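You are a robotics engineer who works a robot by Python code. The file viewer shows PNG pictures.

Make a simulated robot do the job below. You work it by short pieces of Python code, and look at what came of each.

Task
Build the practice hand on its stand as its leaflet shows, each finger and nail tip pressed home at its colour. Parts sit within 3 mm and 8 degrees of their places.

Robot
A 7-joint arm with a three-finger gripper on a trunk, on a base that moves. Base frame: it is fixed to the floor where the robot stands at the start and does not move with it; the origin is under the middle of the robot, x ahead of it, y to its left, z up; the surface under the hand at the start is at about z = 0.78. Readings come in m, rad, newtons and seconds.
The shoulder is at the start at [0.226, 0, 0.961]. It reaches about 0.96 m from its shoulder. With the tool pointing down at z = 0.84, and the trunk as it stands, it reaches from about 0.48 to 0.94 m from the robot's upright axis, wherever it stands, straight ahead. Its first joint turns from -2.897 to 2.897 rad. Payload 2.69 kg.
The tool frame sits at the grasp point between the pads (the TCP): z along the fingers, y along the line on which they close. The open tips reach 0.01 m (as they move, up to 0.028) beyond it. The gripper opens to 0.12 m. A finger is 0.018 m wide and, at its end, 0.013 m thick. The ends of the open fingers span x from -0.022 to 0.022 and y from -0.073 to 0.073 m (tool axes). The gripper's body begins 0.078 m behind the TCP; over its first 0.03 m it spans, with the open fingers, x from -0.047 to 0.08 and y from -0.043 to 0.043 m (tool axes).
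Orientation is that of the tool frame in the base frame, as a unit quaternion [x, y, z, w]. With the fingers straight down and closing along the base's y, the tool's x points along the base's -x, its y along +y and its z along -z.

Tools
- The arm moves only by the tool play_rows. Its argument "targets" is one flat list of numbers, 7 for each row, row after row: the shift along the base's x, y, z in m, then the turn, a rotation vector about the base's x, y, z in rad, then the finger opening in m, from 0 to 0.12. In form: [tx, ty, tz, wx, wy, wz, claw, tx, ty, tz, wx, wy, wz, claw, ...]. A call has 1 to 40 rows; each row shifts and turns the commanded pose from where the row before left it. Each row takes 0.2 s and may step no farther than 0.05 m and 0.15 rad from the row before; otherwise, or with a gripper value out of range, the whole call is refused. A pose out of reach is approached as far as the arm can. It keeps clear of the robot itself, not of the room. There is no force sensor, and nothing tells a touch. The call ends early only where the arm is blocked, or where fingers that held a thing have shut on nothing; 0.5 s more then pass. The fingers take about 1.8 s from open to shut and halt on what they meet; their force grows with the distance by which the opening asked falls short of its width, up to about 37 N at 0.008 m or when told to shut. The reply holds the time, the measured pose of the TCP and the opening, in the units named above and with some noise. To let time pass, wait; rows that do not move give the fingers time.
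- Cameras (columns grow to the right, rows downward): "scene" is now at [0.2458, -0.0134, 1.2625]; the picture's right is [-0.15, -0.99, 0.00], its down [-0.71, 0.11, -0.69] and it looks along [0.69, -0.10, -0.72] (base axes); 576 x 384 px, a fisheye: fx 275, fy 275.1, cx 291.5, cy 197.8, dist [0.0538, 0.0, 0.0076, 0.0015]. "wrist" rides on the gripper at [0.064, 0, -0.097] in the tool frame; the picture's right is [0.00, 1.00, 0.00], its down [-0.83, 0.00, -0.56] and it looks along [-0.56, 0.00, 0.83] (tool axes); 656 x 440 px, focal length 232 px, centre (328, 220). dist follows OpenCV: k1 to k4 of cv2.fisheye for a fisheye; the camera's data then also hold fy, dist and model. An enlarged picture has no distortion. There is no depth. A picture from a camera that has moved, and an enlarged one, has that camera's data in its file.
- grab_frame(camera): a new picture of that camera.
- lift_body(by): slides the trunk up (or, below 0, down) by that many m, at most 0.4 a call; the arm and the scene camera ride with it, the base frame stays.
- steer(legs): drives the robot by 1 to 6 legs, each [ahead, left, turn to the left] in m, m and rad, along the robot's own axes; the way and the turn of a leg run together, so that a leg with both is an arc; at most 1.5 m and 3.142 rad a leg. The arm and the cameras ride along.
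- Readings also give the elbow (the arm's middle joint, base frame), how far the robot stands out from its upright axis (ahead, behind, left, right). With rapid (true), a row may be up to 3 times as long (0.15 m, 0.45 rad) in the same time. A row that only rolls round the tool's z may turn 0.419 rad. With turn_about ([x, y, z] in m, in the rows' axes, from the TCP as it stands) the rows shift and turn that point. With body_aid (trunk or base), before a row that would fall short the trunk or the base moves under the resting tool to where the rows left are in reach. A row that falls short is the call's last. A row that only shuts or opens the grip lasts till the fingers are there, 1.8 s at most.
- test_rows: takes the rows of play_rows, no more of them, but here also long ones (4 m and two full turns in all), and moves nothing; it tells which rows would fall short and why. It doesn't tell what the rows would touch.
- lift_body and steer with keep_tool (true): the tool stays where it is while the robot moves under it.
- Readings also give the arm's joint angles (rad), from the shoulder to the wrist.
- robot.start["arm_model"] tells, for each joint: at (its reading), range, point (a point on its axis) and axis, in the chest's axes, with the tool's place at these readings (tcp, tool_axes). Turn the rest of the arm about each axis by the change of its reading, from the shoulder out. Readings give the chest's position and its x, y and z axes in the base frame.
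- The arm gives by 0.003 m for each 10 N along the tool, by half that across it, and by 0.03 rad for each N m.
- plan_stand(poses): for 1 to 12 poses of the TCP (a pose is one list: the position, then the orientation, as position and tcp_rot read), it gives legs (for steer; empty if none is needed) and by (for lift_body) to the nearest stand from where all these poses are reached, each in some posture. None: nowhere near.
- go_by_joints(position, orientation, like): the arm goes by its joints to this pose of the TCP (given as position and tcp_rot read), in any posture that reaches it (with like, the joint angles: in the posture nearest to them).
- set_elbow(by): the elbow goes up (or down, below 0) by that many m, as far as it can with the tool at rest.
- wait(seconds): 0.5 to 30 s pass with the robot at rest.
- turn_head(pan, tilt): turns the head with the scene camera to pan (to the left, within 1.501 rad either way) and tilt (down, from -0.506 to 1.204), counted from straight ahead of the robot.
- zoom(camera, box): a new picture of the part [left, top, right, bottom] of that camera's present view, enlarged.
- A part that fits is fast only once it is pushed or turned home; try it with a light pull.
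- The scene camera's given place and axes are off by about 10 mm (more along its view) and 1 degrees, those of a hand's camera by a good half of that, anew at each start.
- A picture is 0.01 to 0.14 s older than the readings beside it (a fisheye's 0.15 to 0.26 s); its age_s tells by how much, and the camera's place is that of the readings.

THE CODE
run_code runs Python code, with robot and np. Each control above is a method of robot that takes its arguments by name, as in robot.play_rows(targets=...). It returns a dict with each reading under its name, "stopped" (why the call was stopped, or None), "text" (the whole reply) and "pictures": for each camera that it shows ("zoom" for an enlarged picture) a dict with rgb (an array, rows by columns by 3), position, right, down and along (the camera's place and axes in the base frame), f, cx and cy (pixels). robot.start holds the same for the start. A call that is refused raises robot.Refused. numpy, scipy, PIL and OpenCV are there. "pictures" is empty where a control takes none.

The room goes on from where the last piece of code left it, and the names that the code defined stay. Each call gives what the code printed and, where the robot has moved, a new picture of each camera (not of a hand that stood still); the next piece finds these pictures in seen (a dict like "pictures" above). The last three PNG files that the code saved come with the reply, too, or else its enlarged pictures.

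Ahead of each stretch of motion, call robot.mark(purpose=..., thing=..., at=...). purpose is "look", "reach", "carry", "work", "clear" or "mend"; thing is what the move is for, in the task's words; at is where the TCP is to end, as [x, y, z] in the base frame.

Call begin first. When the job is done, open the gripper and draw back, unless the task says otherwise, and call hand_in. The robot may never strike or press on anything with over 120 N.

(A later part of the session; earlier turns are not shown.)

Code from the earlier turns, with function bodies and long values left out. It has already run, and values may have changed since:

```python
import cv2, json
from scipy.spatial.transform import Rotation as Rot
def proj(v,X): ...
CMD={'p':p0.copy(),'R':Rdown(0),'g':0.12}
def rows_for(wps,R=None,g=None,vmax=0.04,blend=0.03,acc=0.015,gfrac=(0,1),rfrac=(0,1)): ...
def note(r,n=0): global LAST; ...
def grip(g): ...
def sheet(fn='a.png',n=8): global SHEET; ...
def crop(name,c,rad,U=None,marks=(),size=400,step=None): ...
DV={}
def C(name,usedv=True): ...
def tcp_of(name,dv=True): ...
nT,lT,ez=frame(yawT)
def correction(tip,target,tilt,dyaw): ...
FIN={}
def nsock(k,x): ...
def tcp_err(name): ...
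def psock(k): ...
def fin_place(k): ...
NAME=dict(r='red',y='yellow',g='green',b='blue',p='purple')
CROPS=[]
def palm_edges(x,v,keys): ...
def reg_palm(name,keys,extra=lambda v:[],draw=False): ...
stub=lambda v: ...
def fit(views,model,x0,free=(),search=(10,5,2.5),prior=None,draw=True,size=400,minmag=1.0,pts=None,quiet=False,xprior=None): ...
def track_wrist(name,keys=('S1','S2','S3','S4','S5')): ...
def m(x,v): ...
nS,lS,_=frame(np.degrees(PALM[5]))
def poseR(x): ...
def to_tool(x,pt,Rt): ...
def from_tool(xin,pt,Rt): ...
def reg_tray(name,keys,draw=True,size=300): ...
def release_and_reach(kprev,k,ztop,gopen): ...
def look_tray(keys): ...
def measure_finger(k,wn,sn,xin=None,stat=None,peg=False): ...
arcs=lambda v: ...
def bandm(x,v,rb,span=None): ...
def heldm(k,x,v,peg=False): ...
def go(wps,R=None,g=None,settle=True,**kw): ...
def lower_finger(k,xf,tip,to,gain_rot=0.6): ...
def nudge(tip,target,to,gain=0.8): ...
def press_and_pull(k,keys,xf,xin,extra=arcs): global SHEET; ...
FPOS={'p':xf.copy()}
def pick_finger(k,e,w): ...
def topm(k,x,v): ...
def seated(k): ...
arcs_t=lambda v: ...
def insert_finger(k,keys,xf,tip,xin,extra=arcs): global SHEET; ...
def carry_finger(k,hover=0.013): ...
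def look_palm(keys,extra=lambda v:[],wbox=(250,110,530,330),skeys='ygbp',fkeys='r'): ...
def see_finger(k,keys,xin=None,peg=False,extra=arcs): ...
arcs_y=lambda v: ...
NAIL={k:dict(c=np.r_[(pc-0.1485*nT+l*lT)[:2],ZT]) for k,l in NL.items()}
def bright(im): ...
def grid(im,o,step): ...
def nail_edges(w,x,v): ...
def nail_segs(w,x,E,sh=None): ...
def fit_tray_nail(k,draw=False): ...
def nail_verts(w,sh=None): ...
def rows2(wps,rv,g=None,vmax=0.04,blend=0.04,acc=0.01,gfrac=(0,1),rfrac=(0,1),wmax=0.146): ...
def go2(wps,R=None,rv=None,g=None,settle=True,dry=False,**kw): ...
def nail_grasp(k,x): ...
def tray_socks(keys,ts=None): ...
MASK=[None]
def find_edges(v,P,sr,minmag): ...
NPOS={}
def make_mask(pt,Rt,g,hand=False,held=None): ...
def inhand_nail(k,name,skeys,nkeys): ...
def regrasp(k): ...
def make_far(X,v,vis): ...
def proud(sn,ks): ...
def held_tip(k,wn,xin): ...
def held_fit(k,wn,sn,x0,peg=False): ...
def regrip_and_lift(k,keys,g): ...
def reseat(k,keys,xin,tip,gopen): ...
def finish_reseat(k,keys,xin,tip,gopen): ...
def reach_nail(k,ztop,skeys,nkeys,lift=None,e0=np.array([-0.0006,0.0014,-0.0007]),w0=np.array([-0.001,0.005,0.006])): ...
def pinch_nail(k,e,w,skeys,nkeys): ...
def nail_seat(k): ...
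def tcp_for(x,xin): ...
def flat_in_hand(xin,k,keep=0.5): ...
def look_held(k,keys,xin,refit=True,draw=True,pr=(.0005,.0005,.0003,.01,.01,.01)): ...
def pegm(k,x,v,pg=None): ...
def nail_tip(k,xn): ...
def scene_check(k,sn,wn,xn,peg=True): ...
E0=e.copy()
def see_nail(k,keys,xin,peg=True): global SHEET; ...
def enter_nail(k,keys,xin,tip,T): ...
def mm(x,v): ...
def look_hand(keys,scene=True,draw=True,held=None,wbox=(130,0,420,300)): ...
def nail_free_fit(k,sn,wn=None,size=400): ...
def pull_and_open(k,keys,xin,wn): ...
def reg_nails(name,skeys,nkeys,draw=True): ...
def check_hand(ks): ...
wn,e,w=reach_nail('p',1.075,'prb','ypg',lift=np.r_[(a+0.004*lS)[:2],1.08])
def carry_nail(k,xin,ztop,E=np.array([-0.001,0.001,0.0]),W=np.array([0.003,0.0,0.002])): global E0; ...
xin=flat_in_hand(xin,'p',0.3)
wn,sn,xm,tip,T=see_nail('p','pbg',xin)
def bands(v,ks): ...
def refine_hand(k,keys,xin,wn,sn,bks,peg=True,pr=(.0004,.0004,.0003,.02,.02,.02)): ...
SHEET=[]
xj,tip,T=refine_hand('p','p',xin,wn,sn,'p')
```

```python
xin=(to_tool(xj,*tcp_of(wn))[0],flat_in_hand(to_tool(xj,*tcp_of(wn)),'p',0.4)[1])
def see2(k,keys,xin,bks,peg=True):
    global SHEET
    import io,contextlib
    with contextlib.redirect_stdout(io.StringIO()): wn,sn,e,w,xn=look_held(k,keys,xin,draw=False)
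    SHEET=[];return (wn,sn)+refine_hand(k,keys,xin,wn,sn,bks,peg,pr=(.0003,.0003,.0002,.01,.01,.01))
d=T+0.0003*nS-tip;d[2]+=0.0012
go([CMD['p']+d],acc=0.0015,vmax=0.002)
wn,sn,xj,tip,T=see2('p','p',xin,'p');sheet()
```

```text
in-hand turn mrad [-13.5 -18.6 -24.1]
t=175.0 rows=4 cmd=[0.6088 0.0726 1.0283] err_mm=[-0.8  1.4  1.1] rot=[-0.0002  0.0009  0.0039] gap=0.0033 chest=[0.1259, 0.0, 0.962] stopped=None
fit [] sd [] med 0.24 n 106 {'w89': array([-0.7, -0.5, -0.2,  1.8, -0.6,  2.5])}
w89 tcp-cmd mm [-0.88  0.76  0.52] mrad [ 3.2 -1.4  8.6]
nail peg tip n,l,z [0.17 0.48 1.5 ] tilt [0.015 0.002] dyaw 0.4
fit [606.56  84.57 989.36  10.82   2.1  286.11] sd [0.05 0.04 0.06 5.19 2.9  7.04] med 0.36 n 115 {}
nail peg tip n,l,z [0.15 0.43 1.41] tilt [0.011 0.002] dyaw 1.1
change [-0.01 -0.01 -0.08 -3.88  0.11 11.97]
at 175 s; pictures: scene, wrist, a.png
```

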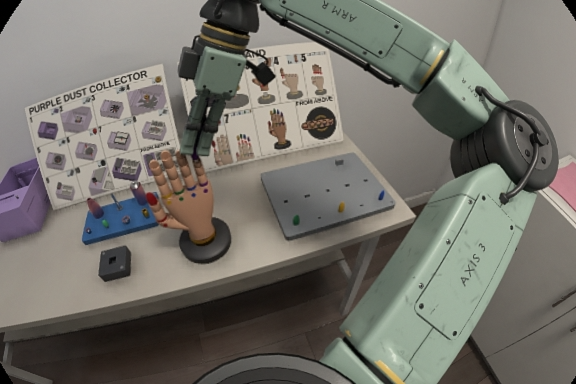

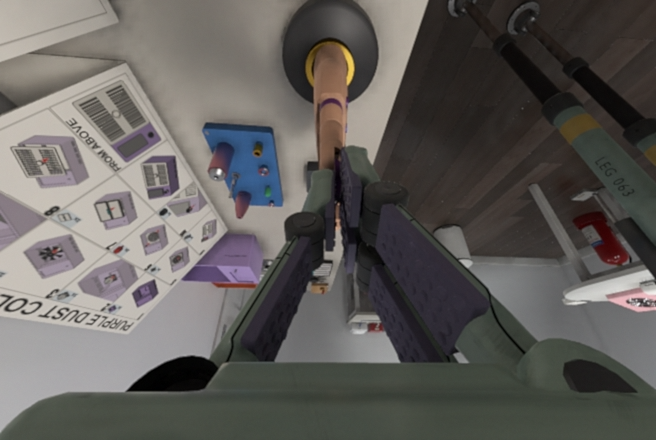

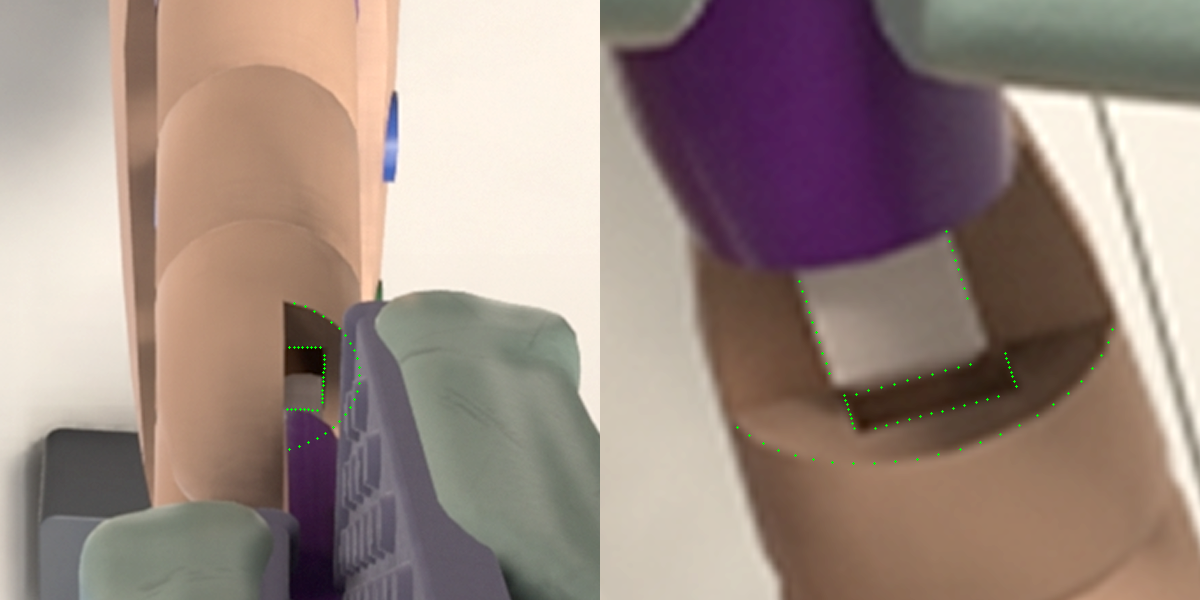

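```python
robot.mark(purpose='work',thing='press the purple nail tip home',at=(CMD['p']+[0,0,-0.0084]).tolist())
nudge(tip,T+0.00015*nS,-0.0015,1.1)
wn,sn,xj,tip,T=see2('p','p',xin,'p',False)
def press_nail(k,keys,xin,bks,wn,tip,T):
    zseat=tcp_of(wn)[0][2]-(0.007+tip[2]-T[2])+0.0001;a=CMD['p'].copy()
    go([[a[0],a[1],zseat-0.0043]],acc=0.002,vmax=0.003,settle=False)
    return see2(k,keys,xin,bks,False)
if tip[2]-T[2]<-0.0008: wn,sn,xj,tip,T=press_nail('p','p',xin,'p',wn,tip,T)
sheet()
```

```text
t=176.1 rows=5 cmd=[0.6089 0.0722 1.0254] err_mm=[-2.7  2.   1.9] rot=[0.0041 0.     0.0035] gap=0.0033 chest=[0.1259, 0.0001, 0.962] stopped=None
fit [] sd [] med 0.27 n 95 {'w90': array([ 0.1, -0.3,  1.3,  1.7, -0.2, -0.8])}
w90 tcp-cmd mm [-1.17  0.97  1.19] mrad [ 4.6 -1.4  3.6]
nail peg tip n,l,z [ 0.03  0.35 -0.73] tilt [0.016 0.002] dyaw 0.1
fit [606.45  84.35 987.19  17.98   3.82 283.54] sd [0.05 0.07 0.05 6.48 2.63 6.89] med 0.24 n 90 {}
nail peg tip n,l,z [-0.01  0.31 -0.75] tilt [0.018 0.004] dyaw 1.0
change [-0.01 -0.04 -0.02  1.82  1.91 14.36]
at 176 s; pictures: scene, wrist, a.png
```

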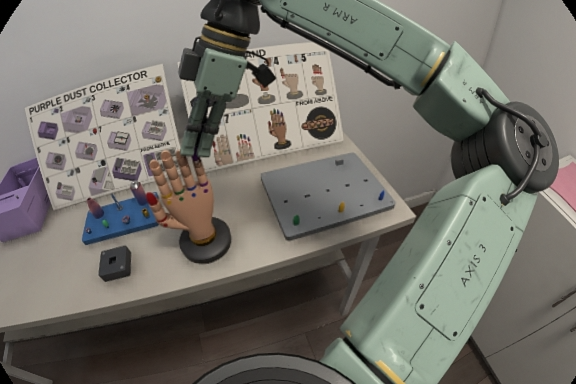

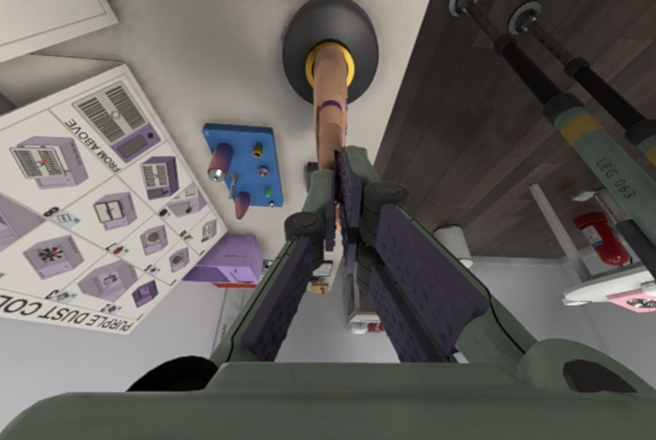

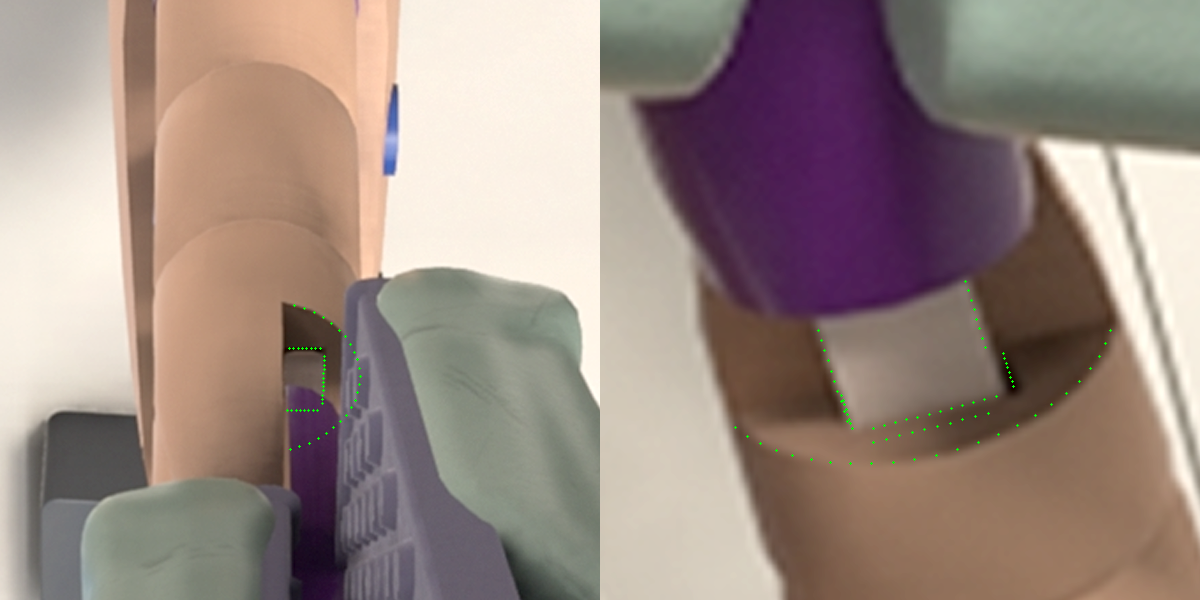

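```python
go([CMD['p']-0.0004*lS-0.0015*ez],acc=0.001)
wn,sn,xj,tip,T=see2('p','p',xin,'p',False)
if tip[2]-T[2]<-0.0014: wn,sn,xj,tip,T=press_nail('p','p',xin,'p',wn,tip,T)
sheet()
```

```text
t=177.0 rows=4 cmd=[0.609  0.0718 1.0239] err_mm=[-2.1  1.7  1.1] rot=[0.0041 0.     0.0035] gap=0.0033 chest=[0.1258, 0.0, 0.962] stopped=None
fit [] sd [] med 0.18 n 96 {'w91': array([-0.6, -0. ,  1.3,  2.4, -0.3, -1.5])}
w91 tcp-cmd mm [-1.26  1.21  1.84] mrad [ 4.6 -1.5  3.4]
nail peg tip n,l,z [ 0.01  0.19 -1.58] tilt [0.016 0.002] dyaw 0.1
fit [606.48  84.24 986.33  18.24   3.19 282.81] sd [0.05 0.08 0.06 6.43 2.68 6.92] med 0.22 n 87 {}
nail peg tip n,l,z [-0.01  0.2  -1.62] tilt [0.018 0.003] dyaw 0.9
change [-0.01 -0.   -0.04  2.16  1.43 13.83]
t=177.9 rows=4 cmd=[0.609  0.0718 1.0162] err_mm=[-1.8  1.9  4.4] rot=[0.0056 0.0013 0.0053] gap=0.0033 chest=[0.1257, -0.0001, 0.9621] stopped=None
fit [] sd [] med 0.21 n 85 {'w92': array([ 0.6, -0.7,  1.4,  1.4,  1.4, -0.3])}
w92 tcp-cmd mm [-1.17  1.18  4.77] mrad [ 5.7 -0.2  4.1]
nail peg tip n,l,z [ 0.03  0.21 -6.37] tilt [0.017 0.003] dyaw 0.2
fit [606.51  84.24 981.5    9.77   2.09 280.68] sd [0.05 0.09 0.07 6.52 2.85 7.07] med 0.37 n 80 {}
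nail peg tip n,l,z [ 0.02  0.13 -6.45] tilt [0.01  0.002] dyaw 0.8
change [-0.   -0.01 -0.08 -7.47 -0.97 11.  ]
at 178 s; pictures: scene, wrist, a.png
```

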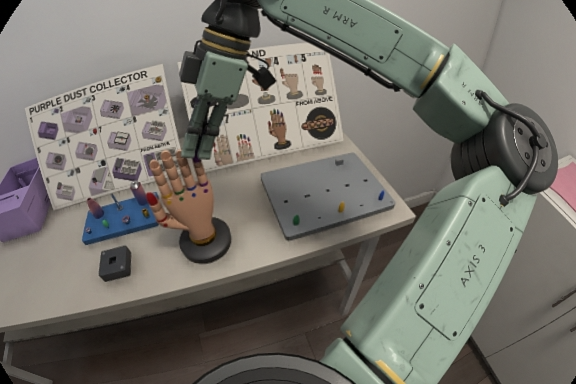

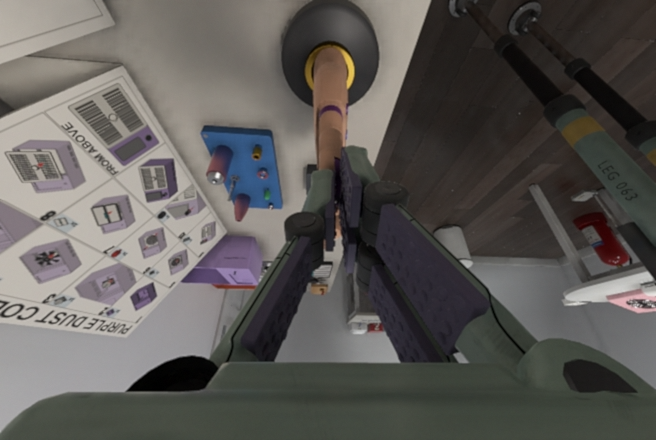

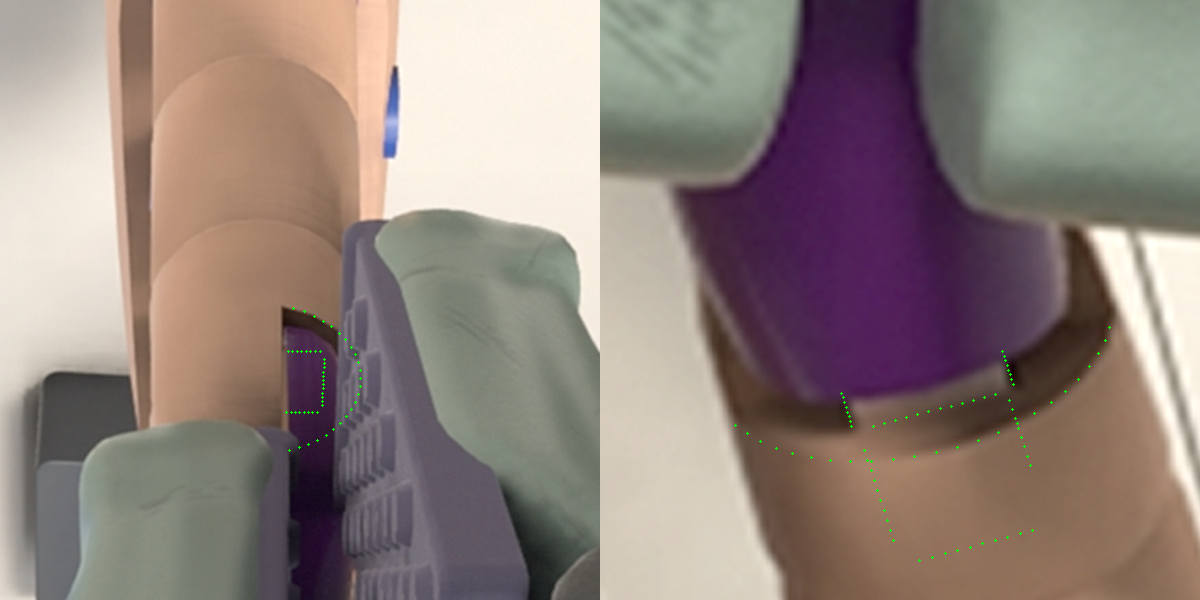

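```python
note(robot.wait(seconds=0.5))
wn,sn,xj,tip,T=see2('p','p',xin,'p',False);sheet()
```

```text
t=178.4 rows=0 cmd=[0.609  0.0718 1.0162] err_mm=[-1.8  1.8  4.3] rot=[ 0.006  -0.0014  0.0047] gap=0.0033 chest=[0.1255, -0.0001, 0.9621] stopped=None
fit [] sd [] med 0.22 n 85 {'w93': array([ 0.3, -0.8,  0.6,  2.5, -0.4, -0.8])}
w93 tcp-cmd mm [-1.29  1.11  3.94] mrad [ 7.8 -2.8  3.2]
nail peg tip n,l,z [ 0.04  0.24 -7.18] tilt [0.019 0.001] dyaw 0.1
fit [606.54  83.94 980.48  16.21  -0.8  283.04] sd [0.04 0.07 0.07 6.05 2.44 7.29] med 0.26 n 83 {}
nail peg tip n,l,z [ 0.   -0.13 -7.46] tilt [ 0.016 -0.001] dyaw 0.9
change [ 0.04 -0.33 -0.28 -3.12 -1.34 14.24]
at 178 s; pictures: scene, wrist, a.png
```

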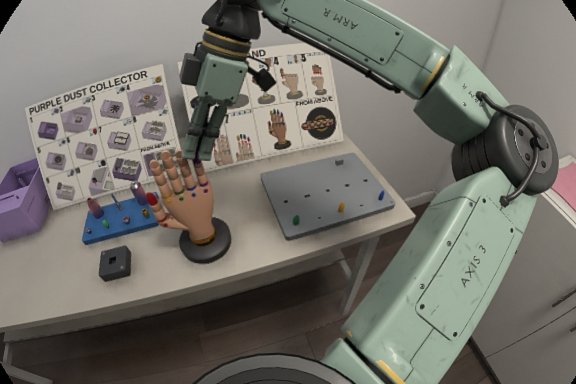

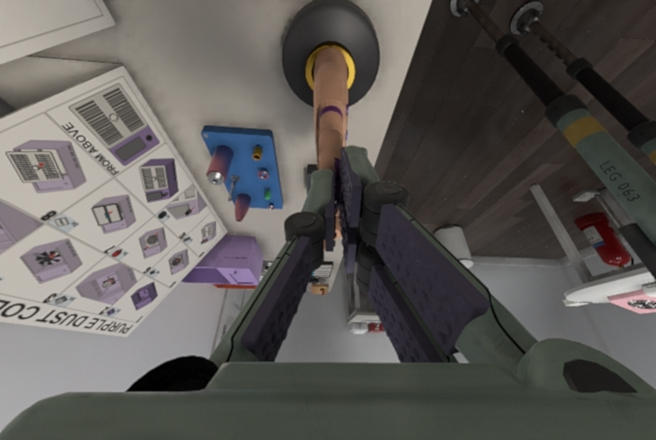

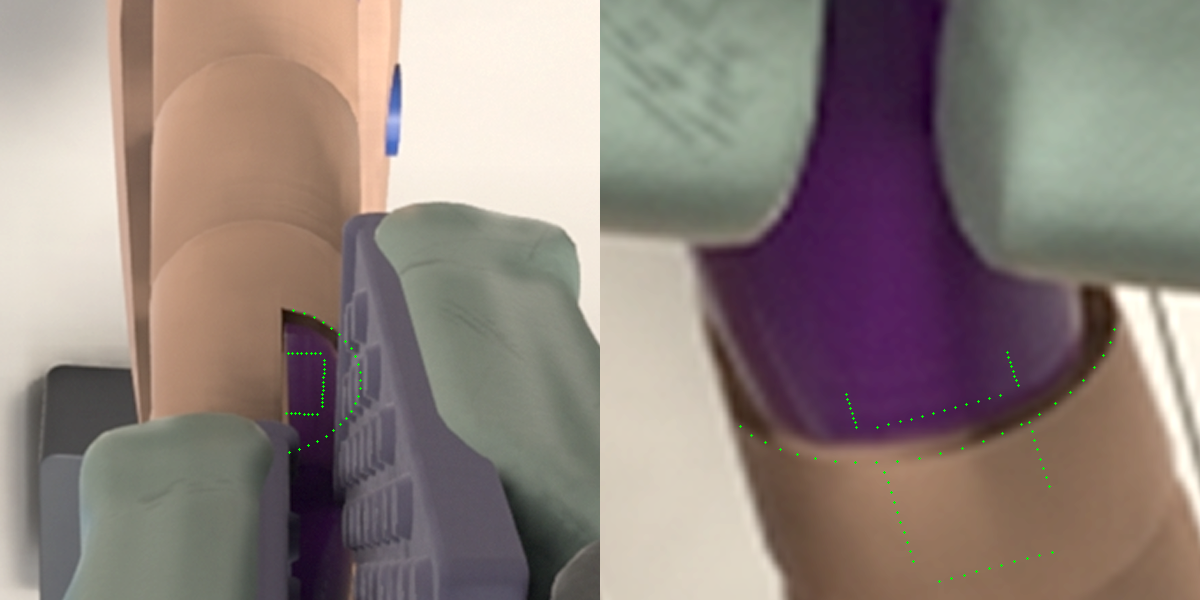

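```python
def pull_and_open(k,keys,xin,wn,bks):
    z0=tcp_of(wn)[0][2];zs=z0;a=CMD['p'].copy();rz=LAST['position'][2]
    robot.mark(purpose='work',thing=f'light pull on the {NAME[k]} nail tip',at=[a[0],a[1],zs])
    rows,p,R,g=rows_for([[a[0],a[1],zs+0.0012]],acc=0.002,vmax=0.003);rows.append([0,0,0,0,0,0,g])
    r=robot.play_rows(targets=[float(x) for r_ in rows for x in r_]);CMD['p']=p;note(r,len(rows))
    wn,sn,xm,tip,T=see2(k,keys,xin,bks,False);rise=tcp_of(wn)[0][2]-z0;print('rise mm',rise*1000,'reading',(r['position'][2]-rz)*1000)
    if rise>0.0005: sheet();raise RuntimeError('came up')
    robot.mark(purpose='clear',thing=f'{NAME[k]} nail tip',at=[a[0],a[1],zs+0.03])
    go([[a[0],a[1],zs-0.0008]],acc=0.002,settle=False)
    grip(0.014);sheet()
pull_and_open('p','p',xin,wn,'p')
```

```text
t=179.3 rows=4 cmd=[0.609  0.0718 1.0213] err_mm=[-1.6  2.1 -0.6] rot=[-0.0002  0.0009  0.0039] gap=0.0033 chest=[0.126, 0.0, 0.9618] stopped=None
fit [] sd [] med 0.19 n 85 {'w94': array([-0. ,  0.7, -0.3,  2. , -1. , -2.9])}
w94 tcp-cmd mm [-1.05  1.27 -0.93] mrad [1.9 0.2 3.6]
nail peg tip n,l,z [ 0.11  0.1  -6.97] tilt [0.013 0.003] dyaw 0.1
fit [606.62  84.17 981.13  11.89   6.06 278.78] sd [0.05 0.08 0.07 6.48 2.8  7.17] med 0.31 n 80 {}
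nail peg tip n,l,z [ 0.09  0.06 -6.81] tilt [0.012 0.006] dyaw 0.7
change [ 0.   -0.02  0.16 -1.54  2.59  9.68]
rise mm 0.2678045017658892 reading 0.19999999999997797
t=179.7 rows=1 cmd=[0.609  0.0718 1.0193] err_mm=[-1.7  1.9  1.4] rot=[0.0026 0.0012 0.0039] gap=0.0033 chest=[0.1259, 0.0001, 0.962] stopped=None
t=180.3 rows=1 cmd=[0.609  0.0718 1.0193] err_mm=[-1.7  1.7  1.4] rot=[ 0.0044 -0.0027  0.0029] gap=0.0142 chest=[0.1259, 0.0, 0.962] stopped=None
at 180 s; pictures: scene, wrist, a.png
```

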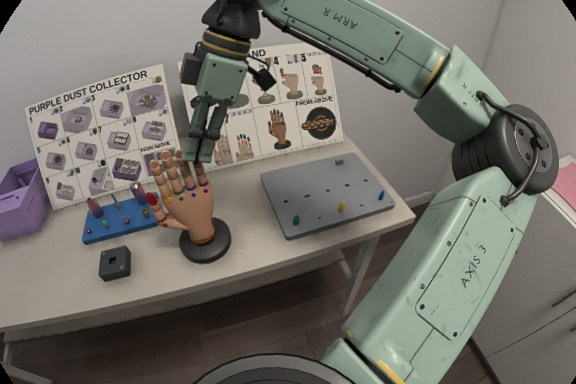

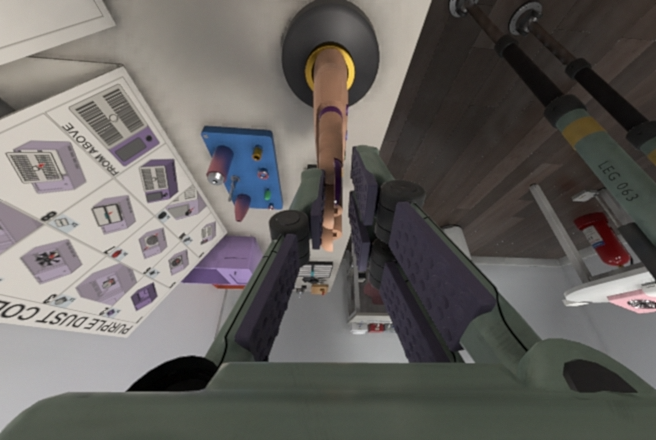

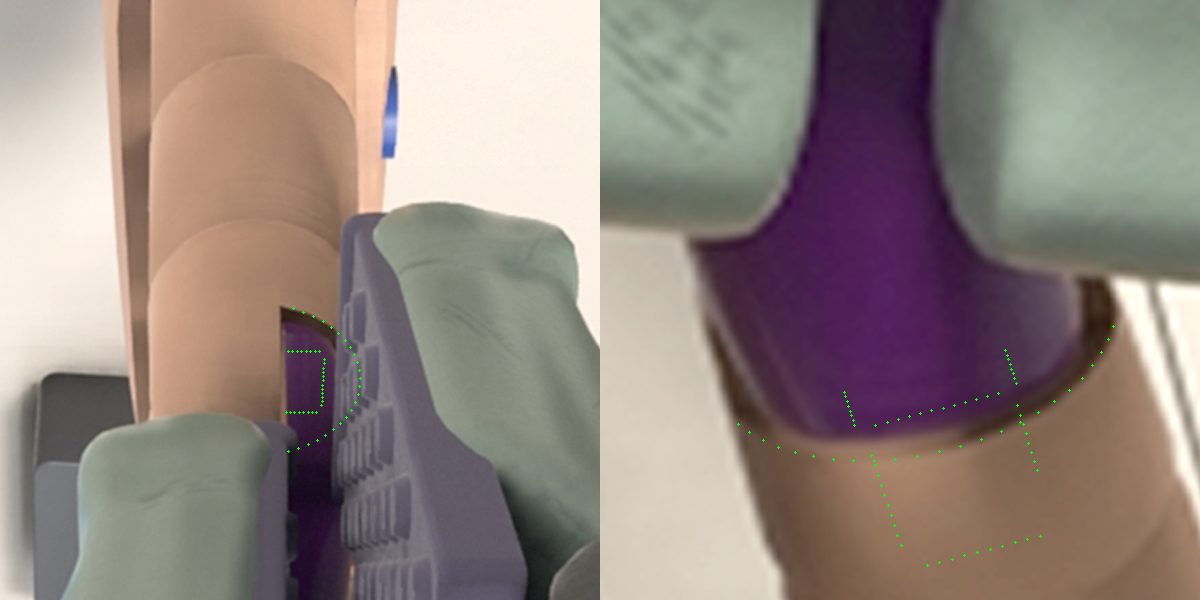

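```python
NPOS['p']=nail_seat('p');a=CMD['p'].copy()
wn,e,w=reach_nail('b',1.05,'ygp','by',lift=a+0.03*ez-0.012*lS,e0=np.array([-0.0008,0.0012,-0.0005]),w0=np.array([0.002,0.003,0.004]))
hn=check_hand('rp');sheet('b.png')
wn,xin=pinch_nail('b',e,w,'ygp','y');sheet()
```

```text
t=183.8 rows=17 cmd=[ 0.6436 -0.2779  0.8444] err_mm=[-0.8  1.3 -0.4] rot=[0.0005 0.0043 0.0053] gap=0.0142 chest=[0.1259, 0.0, 0.9622] stopped=None
fit [] sd [] med 0.39 n 371 {'w95': array([ 0.3, -0. , -1.3,  2. ,  3.8, -0.2])}
w95 tcp-cmd mm [ 0.39  0.94 -0.61] mrad [2.2 6.4 5.1]
r nail l,z off its seat [0.44 0.17]
p nail l,z off its seat [0.15 0.28]
band top l,z {'r': [-0.17, 0.75], 'y': [-0.24, 0.49], 'g': [-0.12, 0.52], 'b': [-0.09, 0.64], 'p': [-0.1, 0.46]}
t=185.1 rows=5 cmd=[ 0.6424 -0.2776  0.8355] err_mm=[-0.9  2.   0.5] rot=[-0.0027 -0.0026  0.0036] gap=0.0142 chest=[0.1259, 0.0, 0.9622] stopped=None
fit [] sd [] med 0.39 n 224 {'w97': array([ 0.5, -0.1, -0.7, -0.1, -0.3, -1.8])}
w97 tcp-cmd mm [-0.23  1.24 -0.34] mrad [-1.1 -0.6  5.2]
nail in tool [ 5.7208 -2.5435 41.4724] off [ 0.2208 -0.2935  0.3136]
t=186.1 rows=1 cmd=[ 0.6424 -0.2776  0.8355] err_mm=[-1.   2.   0.6] rot=[-0.0016  0.0018  0.0036] gap=0.0043 chest=[0.1259, 0.0, 0.9622] stopped=None
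fit [] sd [] med 0.42 n 236 {'w98': array([ 0.3, -0. , -0.1, -1.3, -1. , -2.1])}
w98 tcp-cmd mm [-0.36  1.25  0.23] mrad [-2.2 -1.2  5. ]
fit [ 645.77 -281.58  793.71   -4.81  -10.51  200.6 ] sd [ 0.07  0.08  0.1   5.75  4.66 21.17] med 0.57 n 66 {}
fit [ 645.79 -281.54  793.7    23.29  -13.97  198.51] sd [ 0.08  0.08  0.1   6.8   5.53 20.67] med 0.42 n 59 {}
moved [ -0.25   0.13   0.    23.29 -13.97  12.87] in hand [ 5.54 -2.43 42.04]
at 186 s; pictures: scene, wrist, b.png, a.png
```

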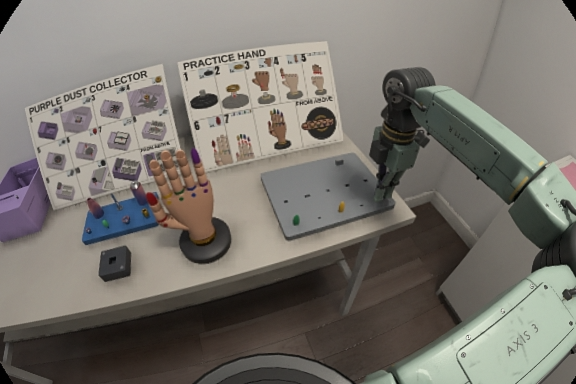

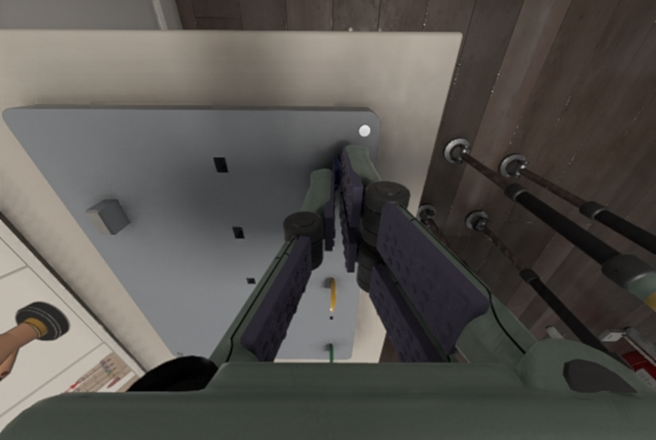

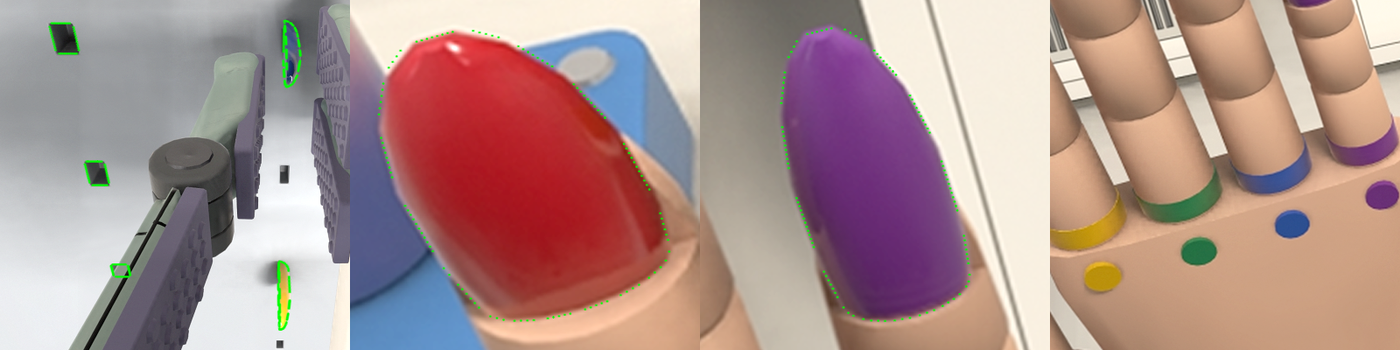

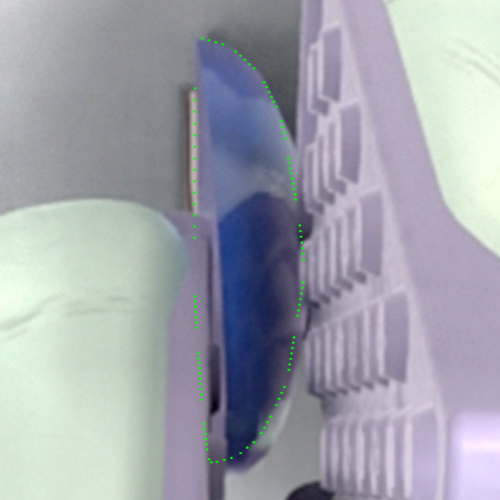

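```python
def nominal_in_hand(xin,k): return xin[0],Rot.from_rotvec([0.01,0,-0.01]).as_matrix()@nail_grasp(k,np.zeros(6))[1].T
xin=nominal_in_hand(xin,'b');xin=(xin[0]-[0,0,0.0004],xin[1])
def refine_hand(k,keys,xin,wn,sn,bks,peg=True,pr=(.0004,.0004,.0003,.02,.02,.02)):
    N=NAIL[k];g=LAST['finger_gap'];tcp_err(wn)
    xn=from_tool(xin,*tcp_of(wn));nail_tip(k,xn);MASK[0]=make_mask(*tcp_of(wn),g,True)
    E={n:nail_edges(N['w'],xn,C(n)) for n in (wn,sn)}
    xj=fit([wn,sn],lambda x,v:nail_segs(N['w'],x,E[v['name']])+(pegm(k,x,v) if v['cam']=='scene' and peg else []),xn,prior=list(pr),search=(5,3,2),draw=False,minmag=0.5)
    tip,T=nail_tip(k,xj);print('change',((xj-xn)*1000).round(2))
    v=C(wn);P=np.vstack([Q for j in keys for Q in topm(j,FPOS[j],v)[(3 if j in NPOS else 0):]])
    im=crop(wn,proj(v,T-0.008*ez),230,size=600);_,o,U=CROPS[-1]
    for p in proj(v,P): cv2.circle(im,tuple(int(t) for t in (p-o)*U),1,(0,255,0),-1)
    im=crop(sn,proj(C(sn),T+0.004*ez),55,size=600);_,o,U=CROPS[-1]
    for p in proj(C(sn),np.vstack(pegm(k,xj,None)+topm(k,FPOS[k],C(sn)))): cv2.circle(im,tuple(int(t) for t in (p-o)*U),1,(0,255,0),-1)
    return xj,tip,T
carry_nail('b',xin,1.082,E=np.array([-0.0012,0.0012,0.0]))
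wn,sn,xj,tip,T=see2('b','pbgy',xin,'');sheet()
```

```text
t=190.6 rows=22 cmd=[0.5971 0.1087 1.0509] err_mm=[-1.4  1.5 -0.2] rot=[-0.0022  0.0064  0.002 ] gap=0.0043 chest=[0.1259, 0.0, 0.9614] stopped=None
w99 tcp-cmd mm [-1.27  1.09  0.3 ] mrad [3.5 3.1 2.6]
nail peg tip n,l,z [-1.73 -0.02  3.59] tilt [0.    0.003] dyaw 0.0
fit [ 598.96  105.16 1009.62   18.7    -6.41  266.54] sd [0.05 0.03 0.06 3.65 2.6  5.86] med 0.35 n 179 {}
nail peg tip n,l,z [-1.68  0.33  3.62] tilt [ 0.019 -0.006] dyaw -0.0
change [-0.11  0.22  0.05 18.2  -9.47 -0.73]
at 191 s; pictures: scene, wrist, a.png
```

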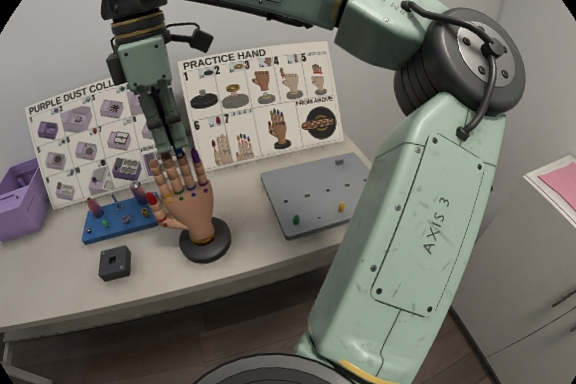

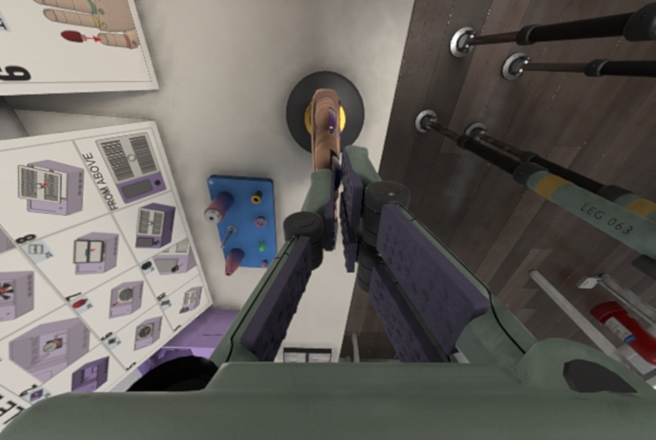

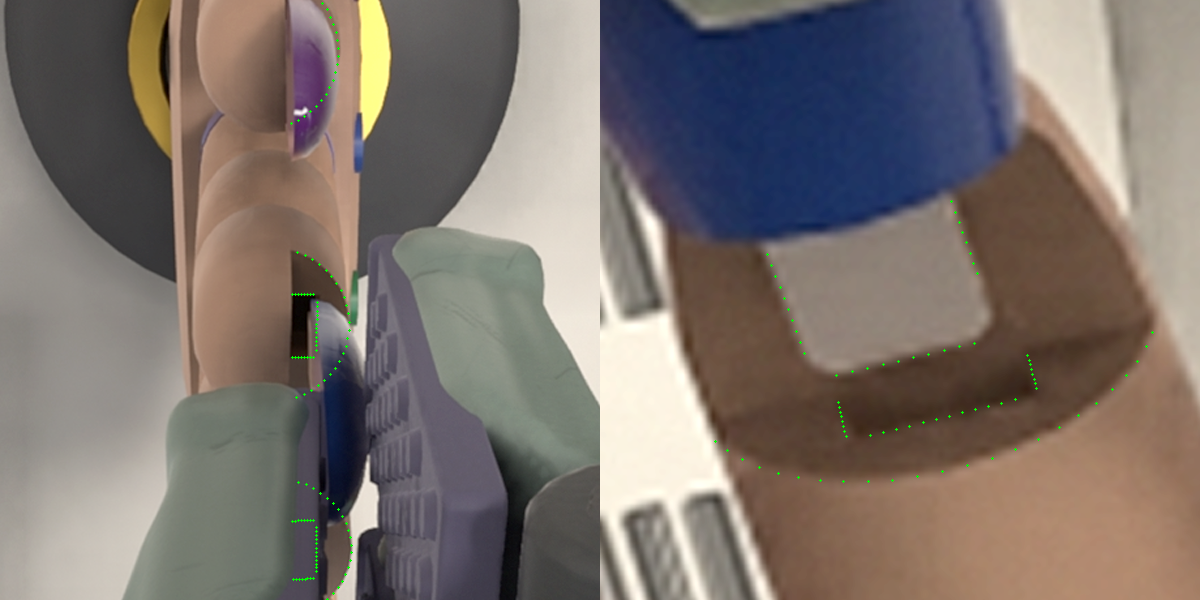

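```python
xin=(to_tool(xj,*tcp_of(wn))[0],flat_in_hand(to_tool(xj,*tcp_of(wn)),'b',0.7)[1])
FPOS['b'][:3]-=0.0001*lS
p,R=correction(tip,T+0.0002*nS,xj[3:5]*0.6,0);p[2]-=tip[2]-T[2]-0.0012
go([p],R=R,acc=0.0015,vmax=0.002)
wn,sn,xj,tip,T=see2('b','pbgy',xin,'');sheet()
```

```text
in-hand turn mrad [ 23.9 -15.1  -9.4]
t=191.7 rows=5 cmd=[0.5992 0.1094 1.0485] err_mm=[-1.2  1.6 -0.1] rot=[0.0034 0.0019 0.0036] gap=0.0043 chest=[0.1258, 0.0, 0.9614] stopped=None
w100 tcp-cmd mm [-0.95  0.76  1.13] mrad [6.4 1.4 2.8]
nail peg tip n,l,z [ 0.49 -0.2   2.07] tilt [0.008 0.003] dyaw -0.2
fit [ 601.26  105.09 1007.76   24.73   -0.85  279.4 ] sd [0.03 0.03 0.06 3.16 1.86 5.3 ] med 0.32 n 190 {}
nail peg tip n,l,z [ 0.5  -0.21  1.76] tilt [ 0.025 -0.001] dyaw 0.7
change [-0.02 -0.11 -0.3  16.23 -3.52 15.47]
at 192 s; pictures: scene, wrist, a.png
```

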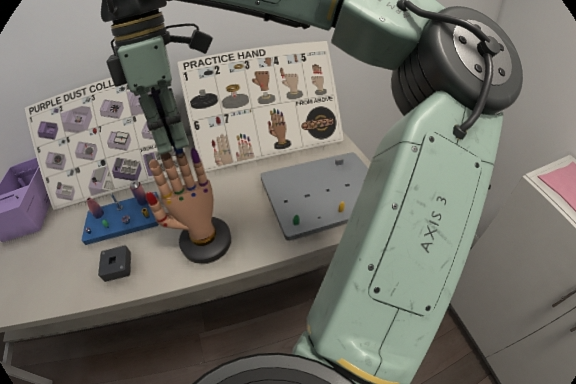

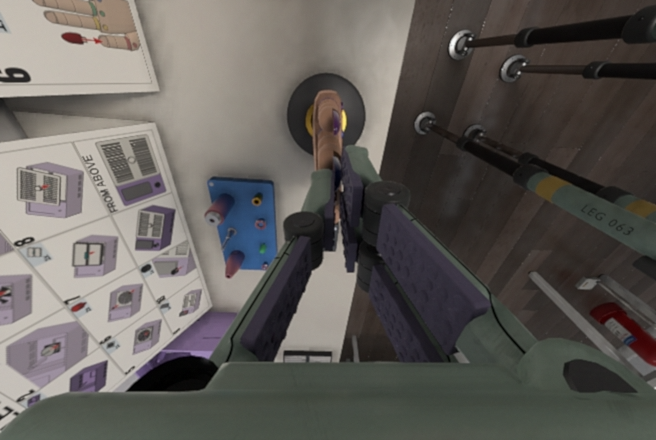

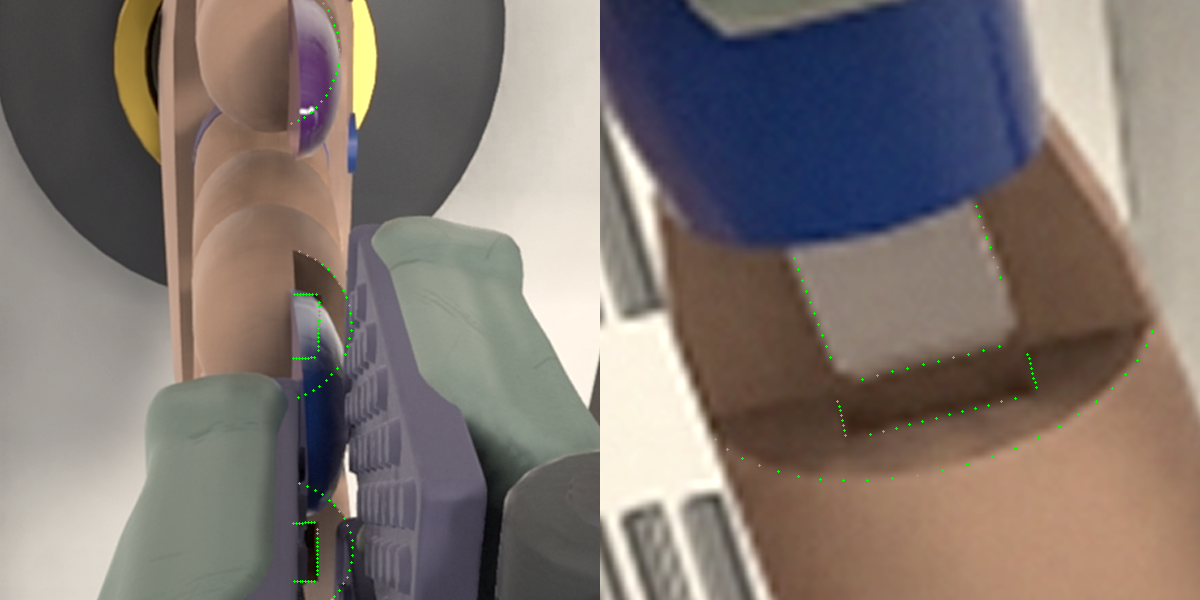

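```python
def press_nail(k,keys,xin,bks,wn,tip,T):
    zseat=tcp_of(wn)[0][2]-(0.007+tip[2]-T[2])+0.0001;a=CMD['p'].copy()
    go([[a[0],a[1],zseat-0.0043]],acc=0.002,vmax=0.003)
    return see2(k,keys,xin,bks,False)
robot.mark(purpose='work',thing='press the blue nail tip home',at=(CMD['p']+[0,0,-0.0088]).tolist())
nudge(tip,T+0.00015*nS,-0.002,1.0)
wn,sn,xj,tip,T=see2('b','pbgy',xin,'',False)
if tip[2]-T[2]<-0.0012: wn,sn,xj,tip,T=press_nail('b','pbgy',xin,'',wn,tip,T)
sheet()
```

```text
t=193.0 rows=6 cmd=[0.5988 0.1095 1.0448] err_mm=[-1.4  1.   1.6] rot=[0.0034 0.0019 0.0036] gap=0.0043 chest=[0.1258, 0.0, 0.9614] stopped=None
w101 tcp-cmd mm [-1.15  1.    2.08] mrad [6.1 0.2 3.5]
nail peg tip n,l,z [ 0.06  0.27 -0.73] tilt [0.008 0.001] dyaw -0.1
fit [ 600.85  105.31 1005.1     4.95  -10.72  273.3 ] sd [0.05 0.05 0.06 4.34 2.36 5.57] med 0.31 n 148 {}
nail peg tip n,l,z [ 0.19 -0.03 -0.9 ] tilt [ 0.005 -0.011] dyaw 0.4
change [  0.11  -0.22  -0.16  -3.3  -12.15   8.69]
at 193 s; pictures: scene, wrist, a.png
```

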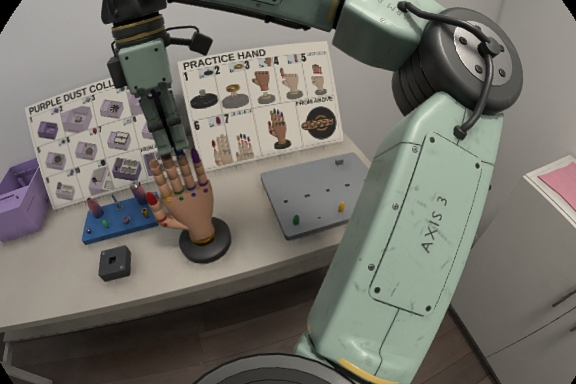

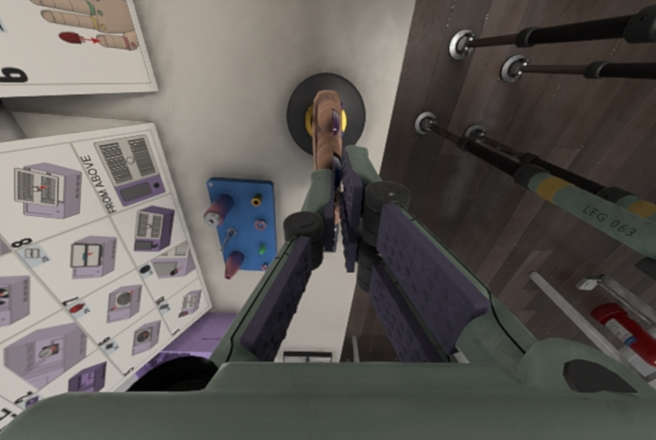

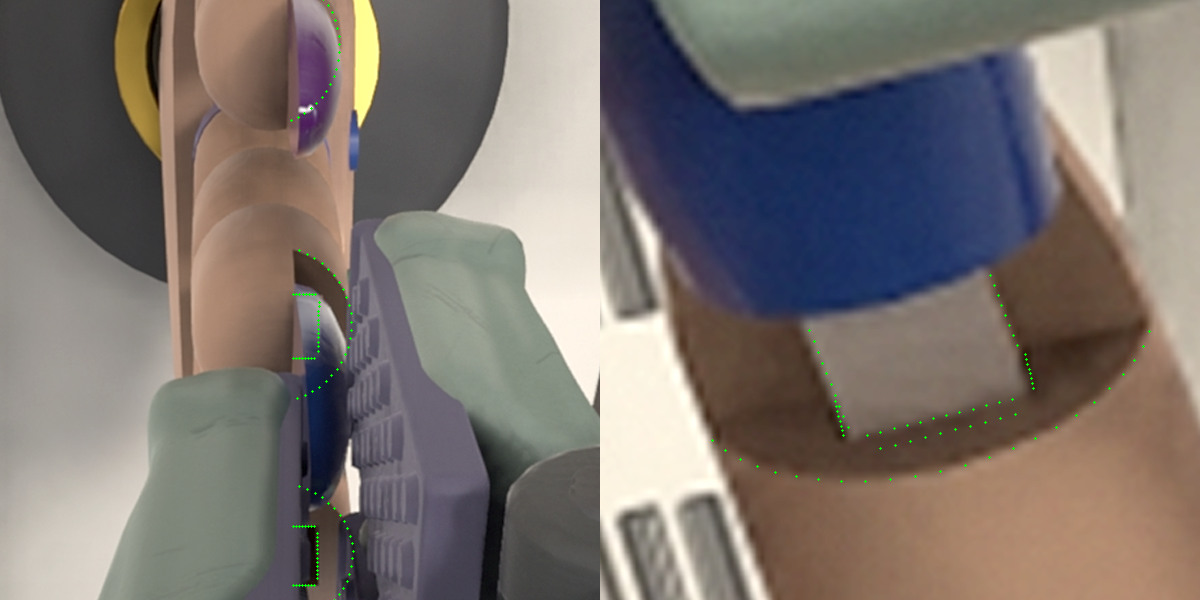

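```python
wn,sn,xj,tip,T=press_nail('b','pbgy',xin,'',wn,tip,T);sheet('b.png')
if tip[2]-T[2]<-0.0067: pull_and_open('b','pbgy',xin,wn,'')
```

```text
t=194.3 rows=6 cmd=[0.5988 0.1095 1.0365] err_mm=[-1.5  1.2  4.1] rot=[0.0022 0.0003 0.0036] gap=0.0043 chest=[0.1257, 0.0, 0.9615] stopped=None
w102 tcp-cmd mm [-1.45  1.27  4.03] mrad [ 5.6 -2.   2.9]
nail peg tip n,l,z [-0.06  0.56 -7.  ] tilt [ 0.008 -0.001] dyaw -0.1
fit [600.59 105.57 998.85  30.31  -4.75 283.14] sd [0.05 0.05 0.14 4.23 2.76 5.37] med 0.35 n 147 {}
nail peg tip n,l,z [ 0.02  0.46 -7.15] tilt [ 0.03  -0.005] dyaw 0.9
change [ 0.06 -0.21 -0.15 22.58 -4.   19.12]
t=195.2 rows=4 cmd=[0.5988 0.1095 1.0418] err_mm=[-1.1  1.2 -1. ] rot=[0.0031 0.0047 0.0048] gap=0.0043 chest=[0.1266, -0.0006, 0.9613] stopped=None
w103 tcp-cmd mm [-1.11  1.07 -0.86] mrad [6.8 1.8 2.5]
nail peg tip n,l,z [ 0.05  0.38 -6.67] tilt [0.009 0.003] dyaw -0.2
fit [600.8  105.4  999.3    6.89  -8.85 274.69] sd [0.05 0.05 0.06 4.26 2.73 5.65] med 0.31 n 152 {}
nail peg tip n,l,z [ 0.16  0.08 -6.7 ] tilt [ 0.007 -0.009] dyaw 0.5
change [  0.09  -0.24  -0.02  -2.02 -11.85  11.02]
rise mm 0.3398963997054416 reading 0.19999999999997797
t=195.6 rows=1 cmd=[0.5988 0.1095 1.0398] err_mm=[-1.2  1.2  1.1] rot=[0.0006 0.0016 0.0048] gap=0.0043 chest=[0.1264, -0.0007, 0.9616] stopped=None
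t=196.2 rows=1 cmd=[0.5988 0.1095 1.0398] err_mm=[-1.1  1.2  1.2] rot=[0.0006 0.0016 0.0048] gap=0.014 chest=[0.1264, -0.0007, 0.9615] stopped=None
at 196 s; pictures: scene, wrist, b.png, a.png
```

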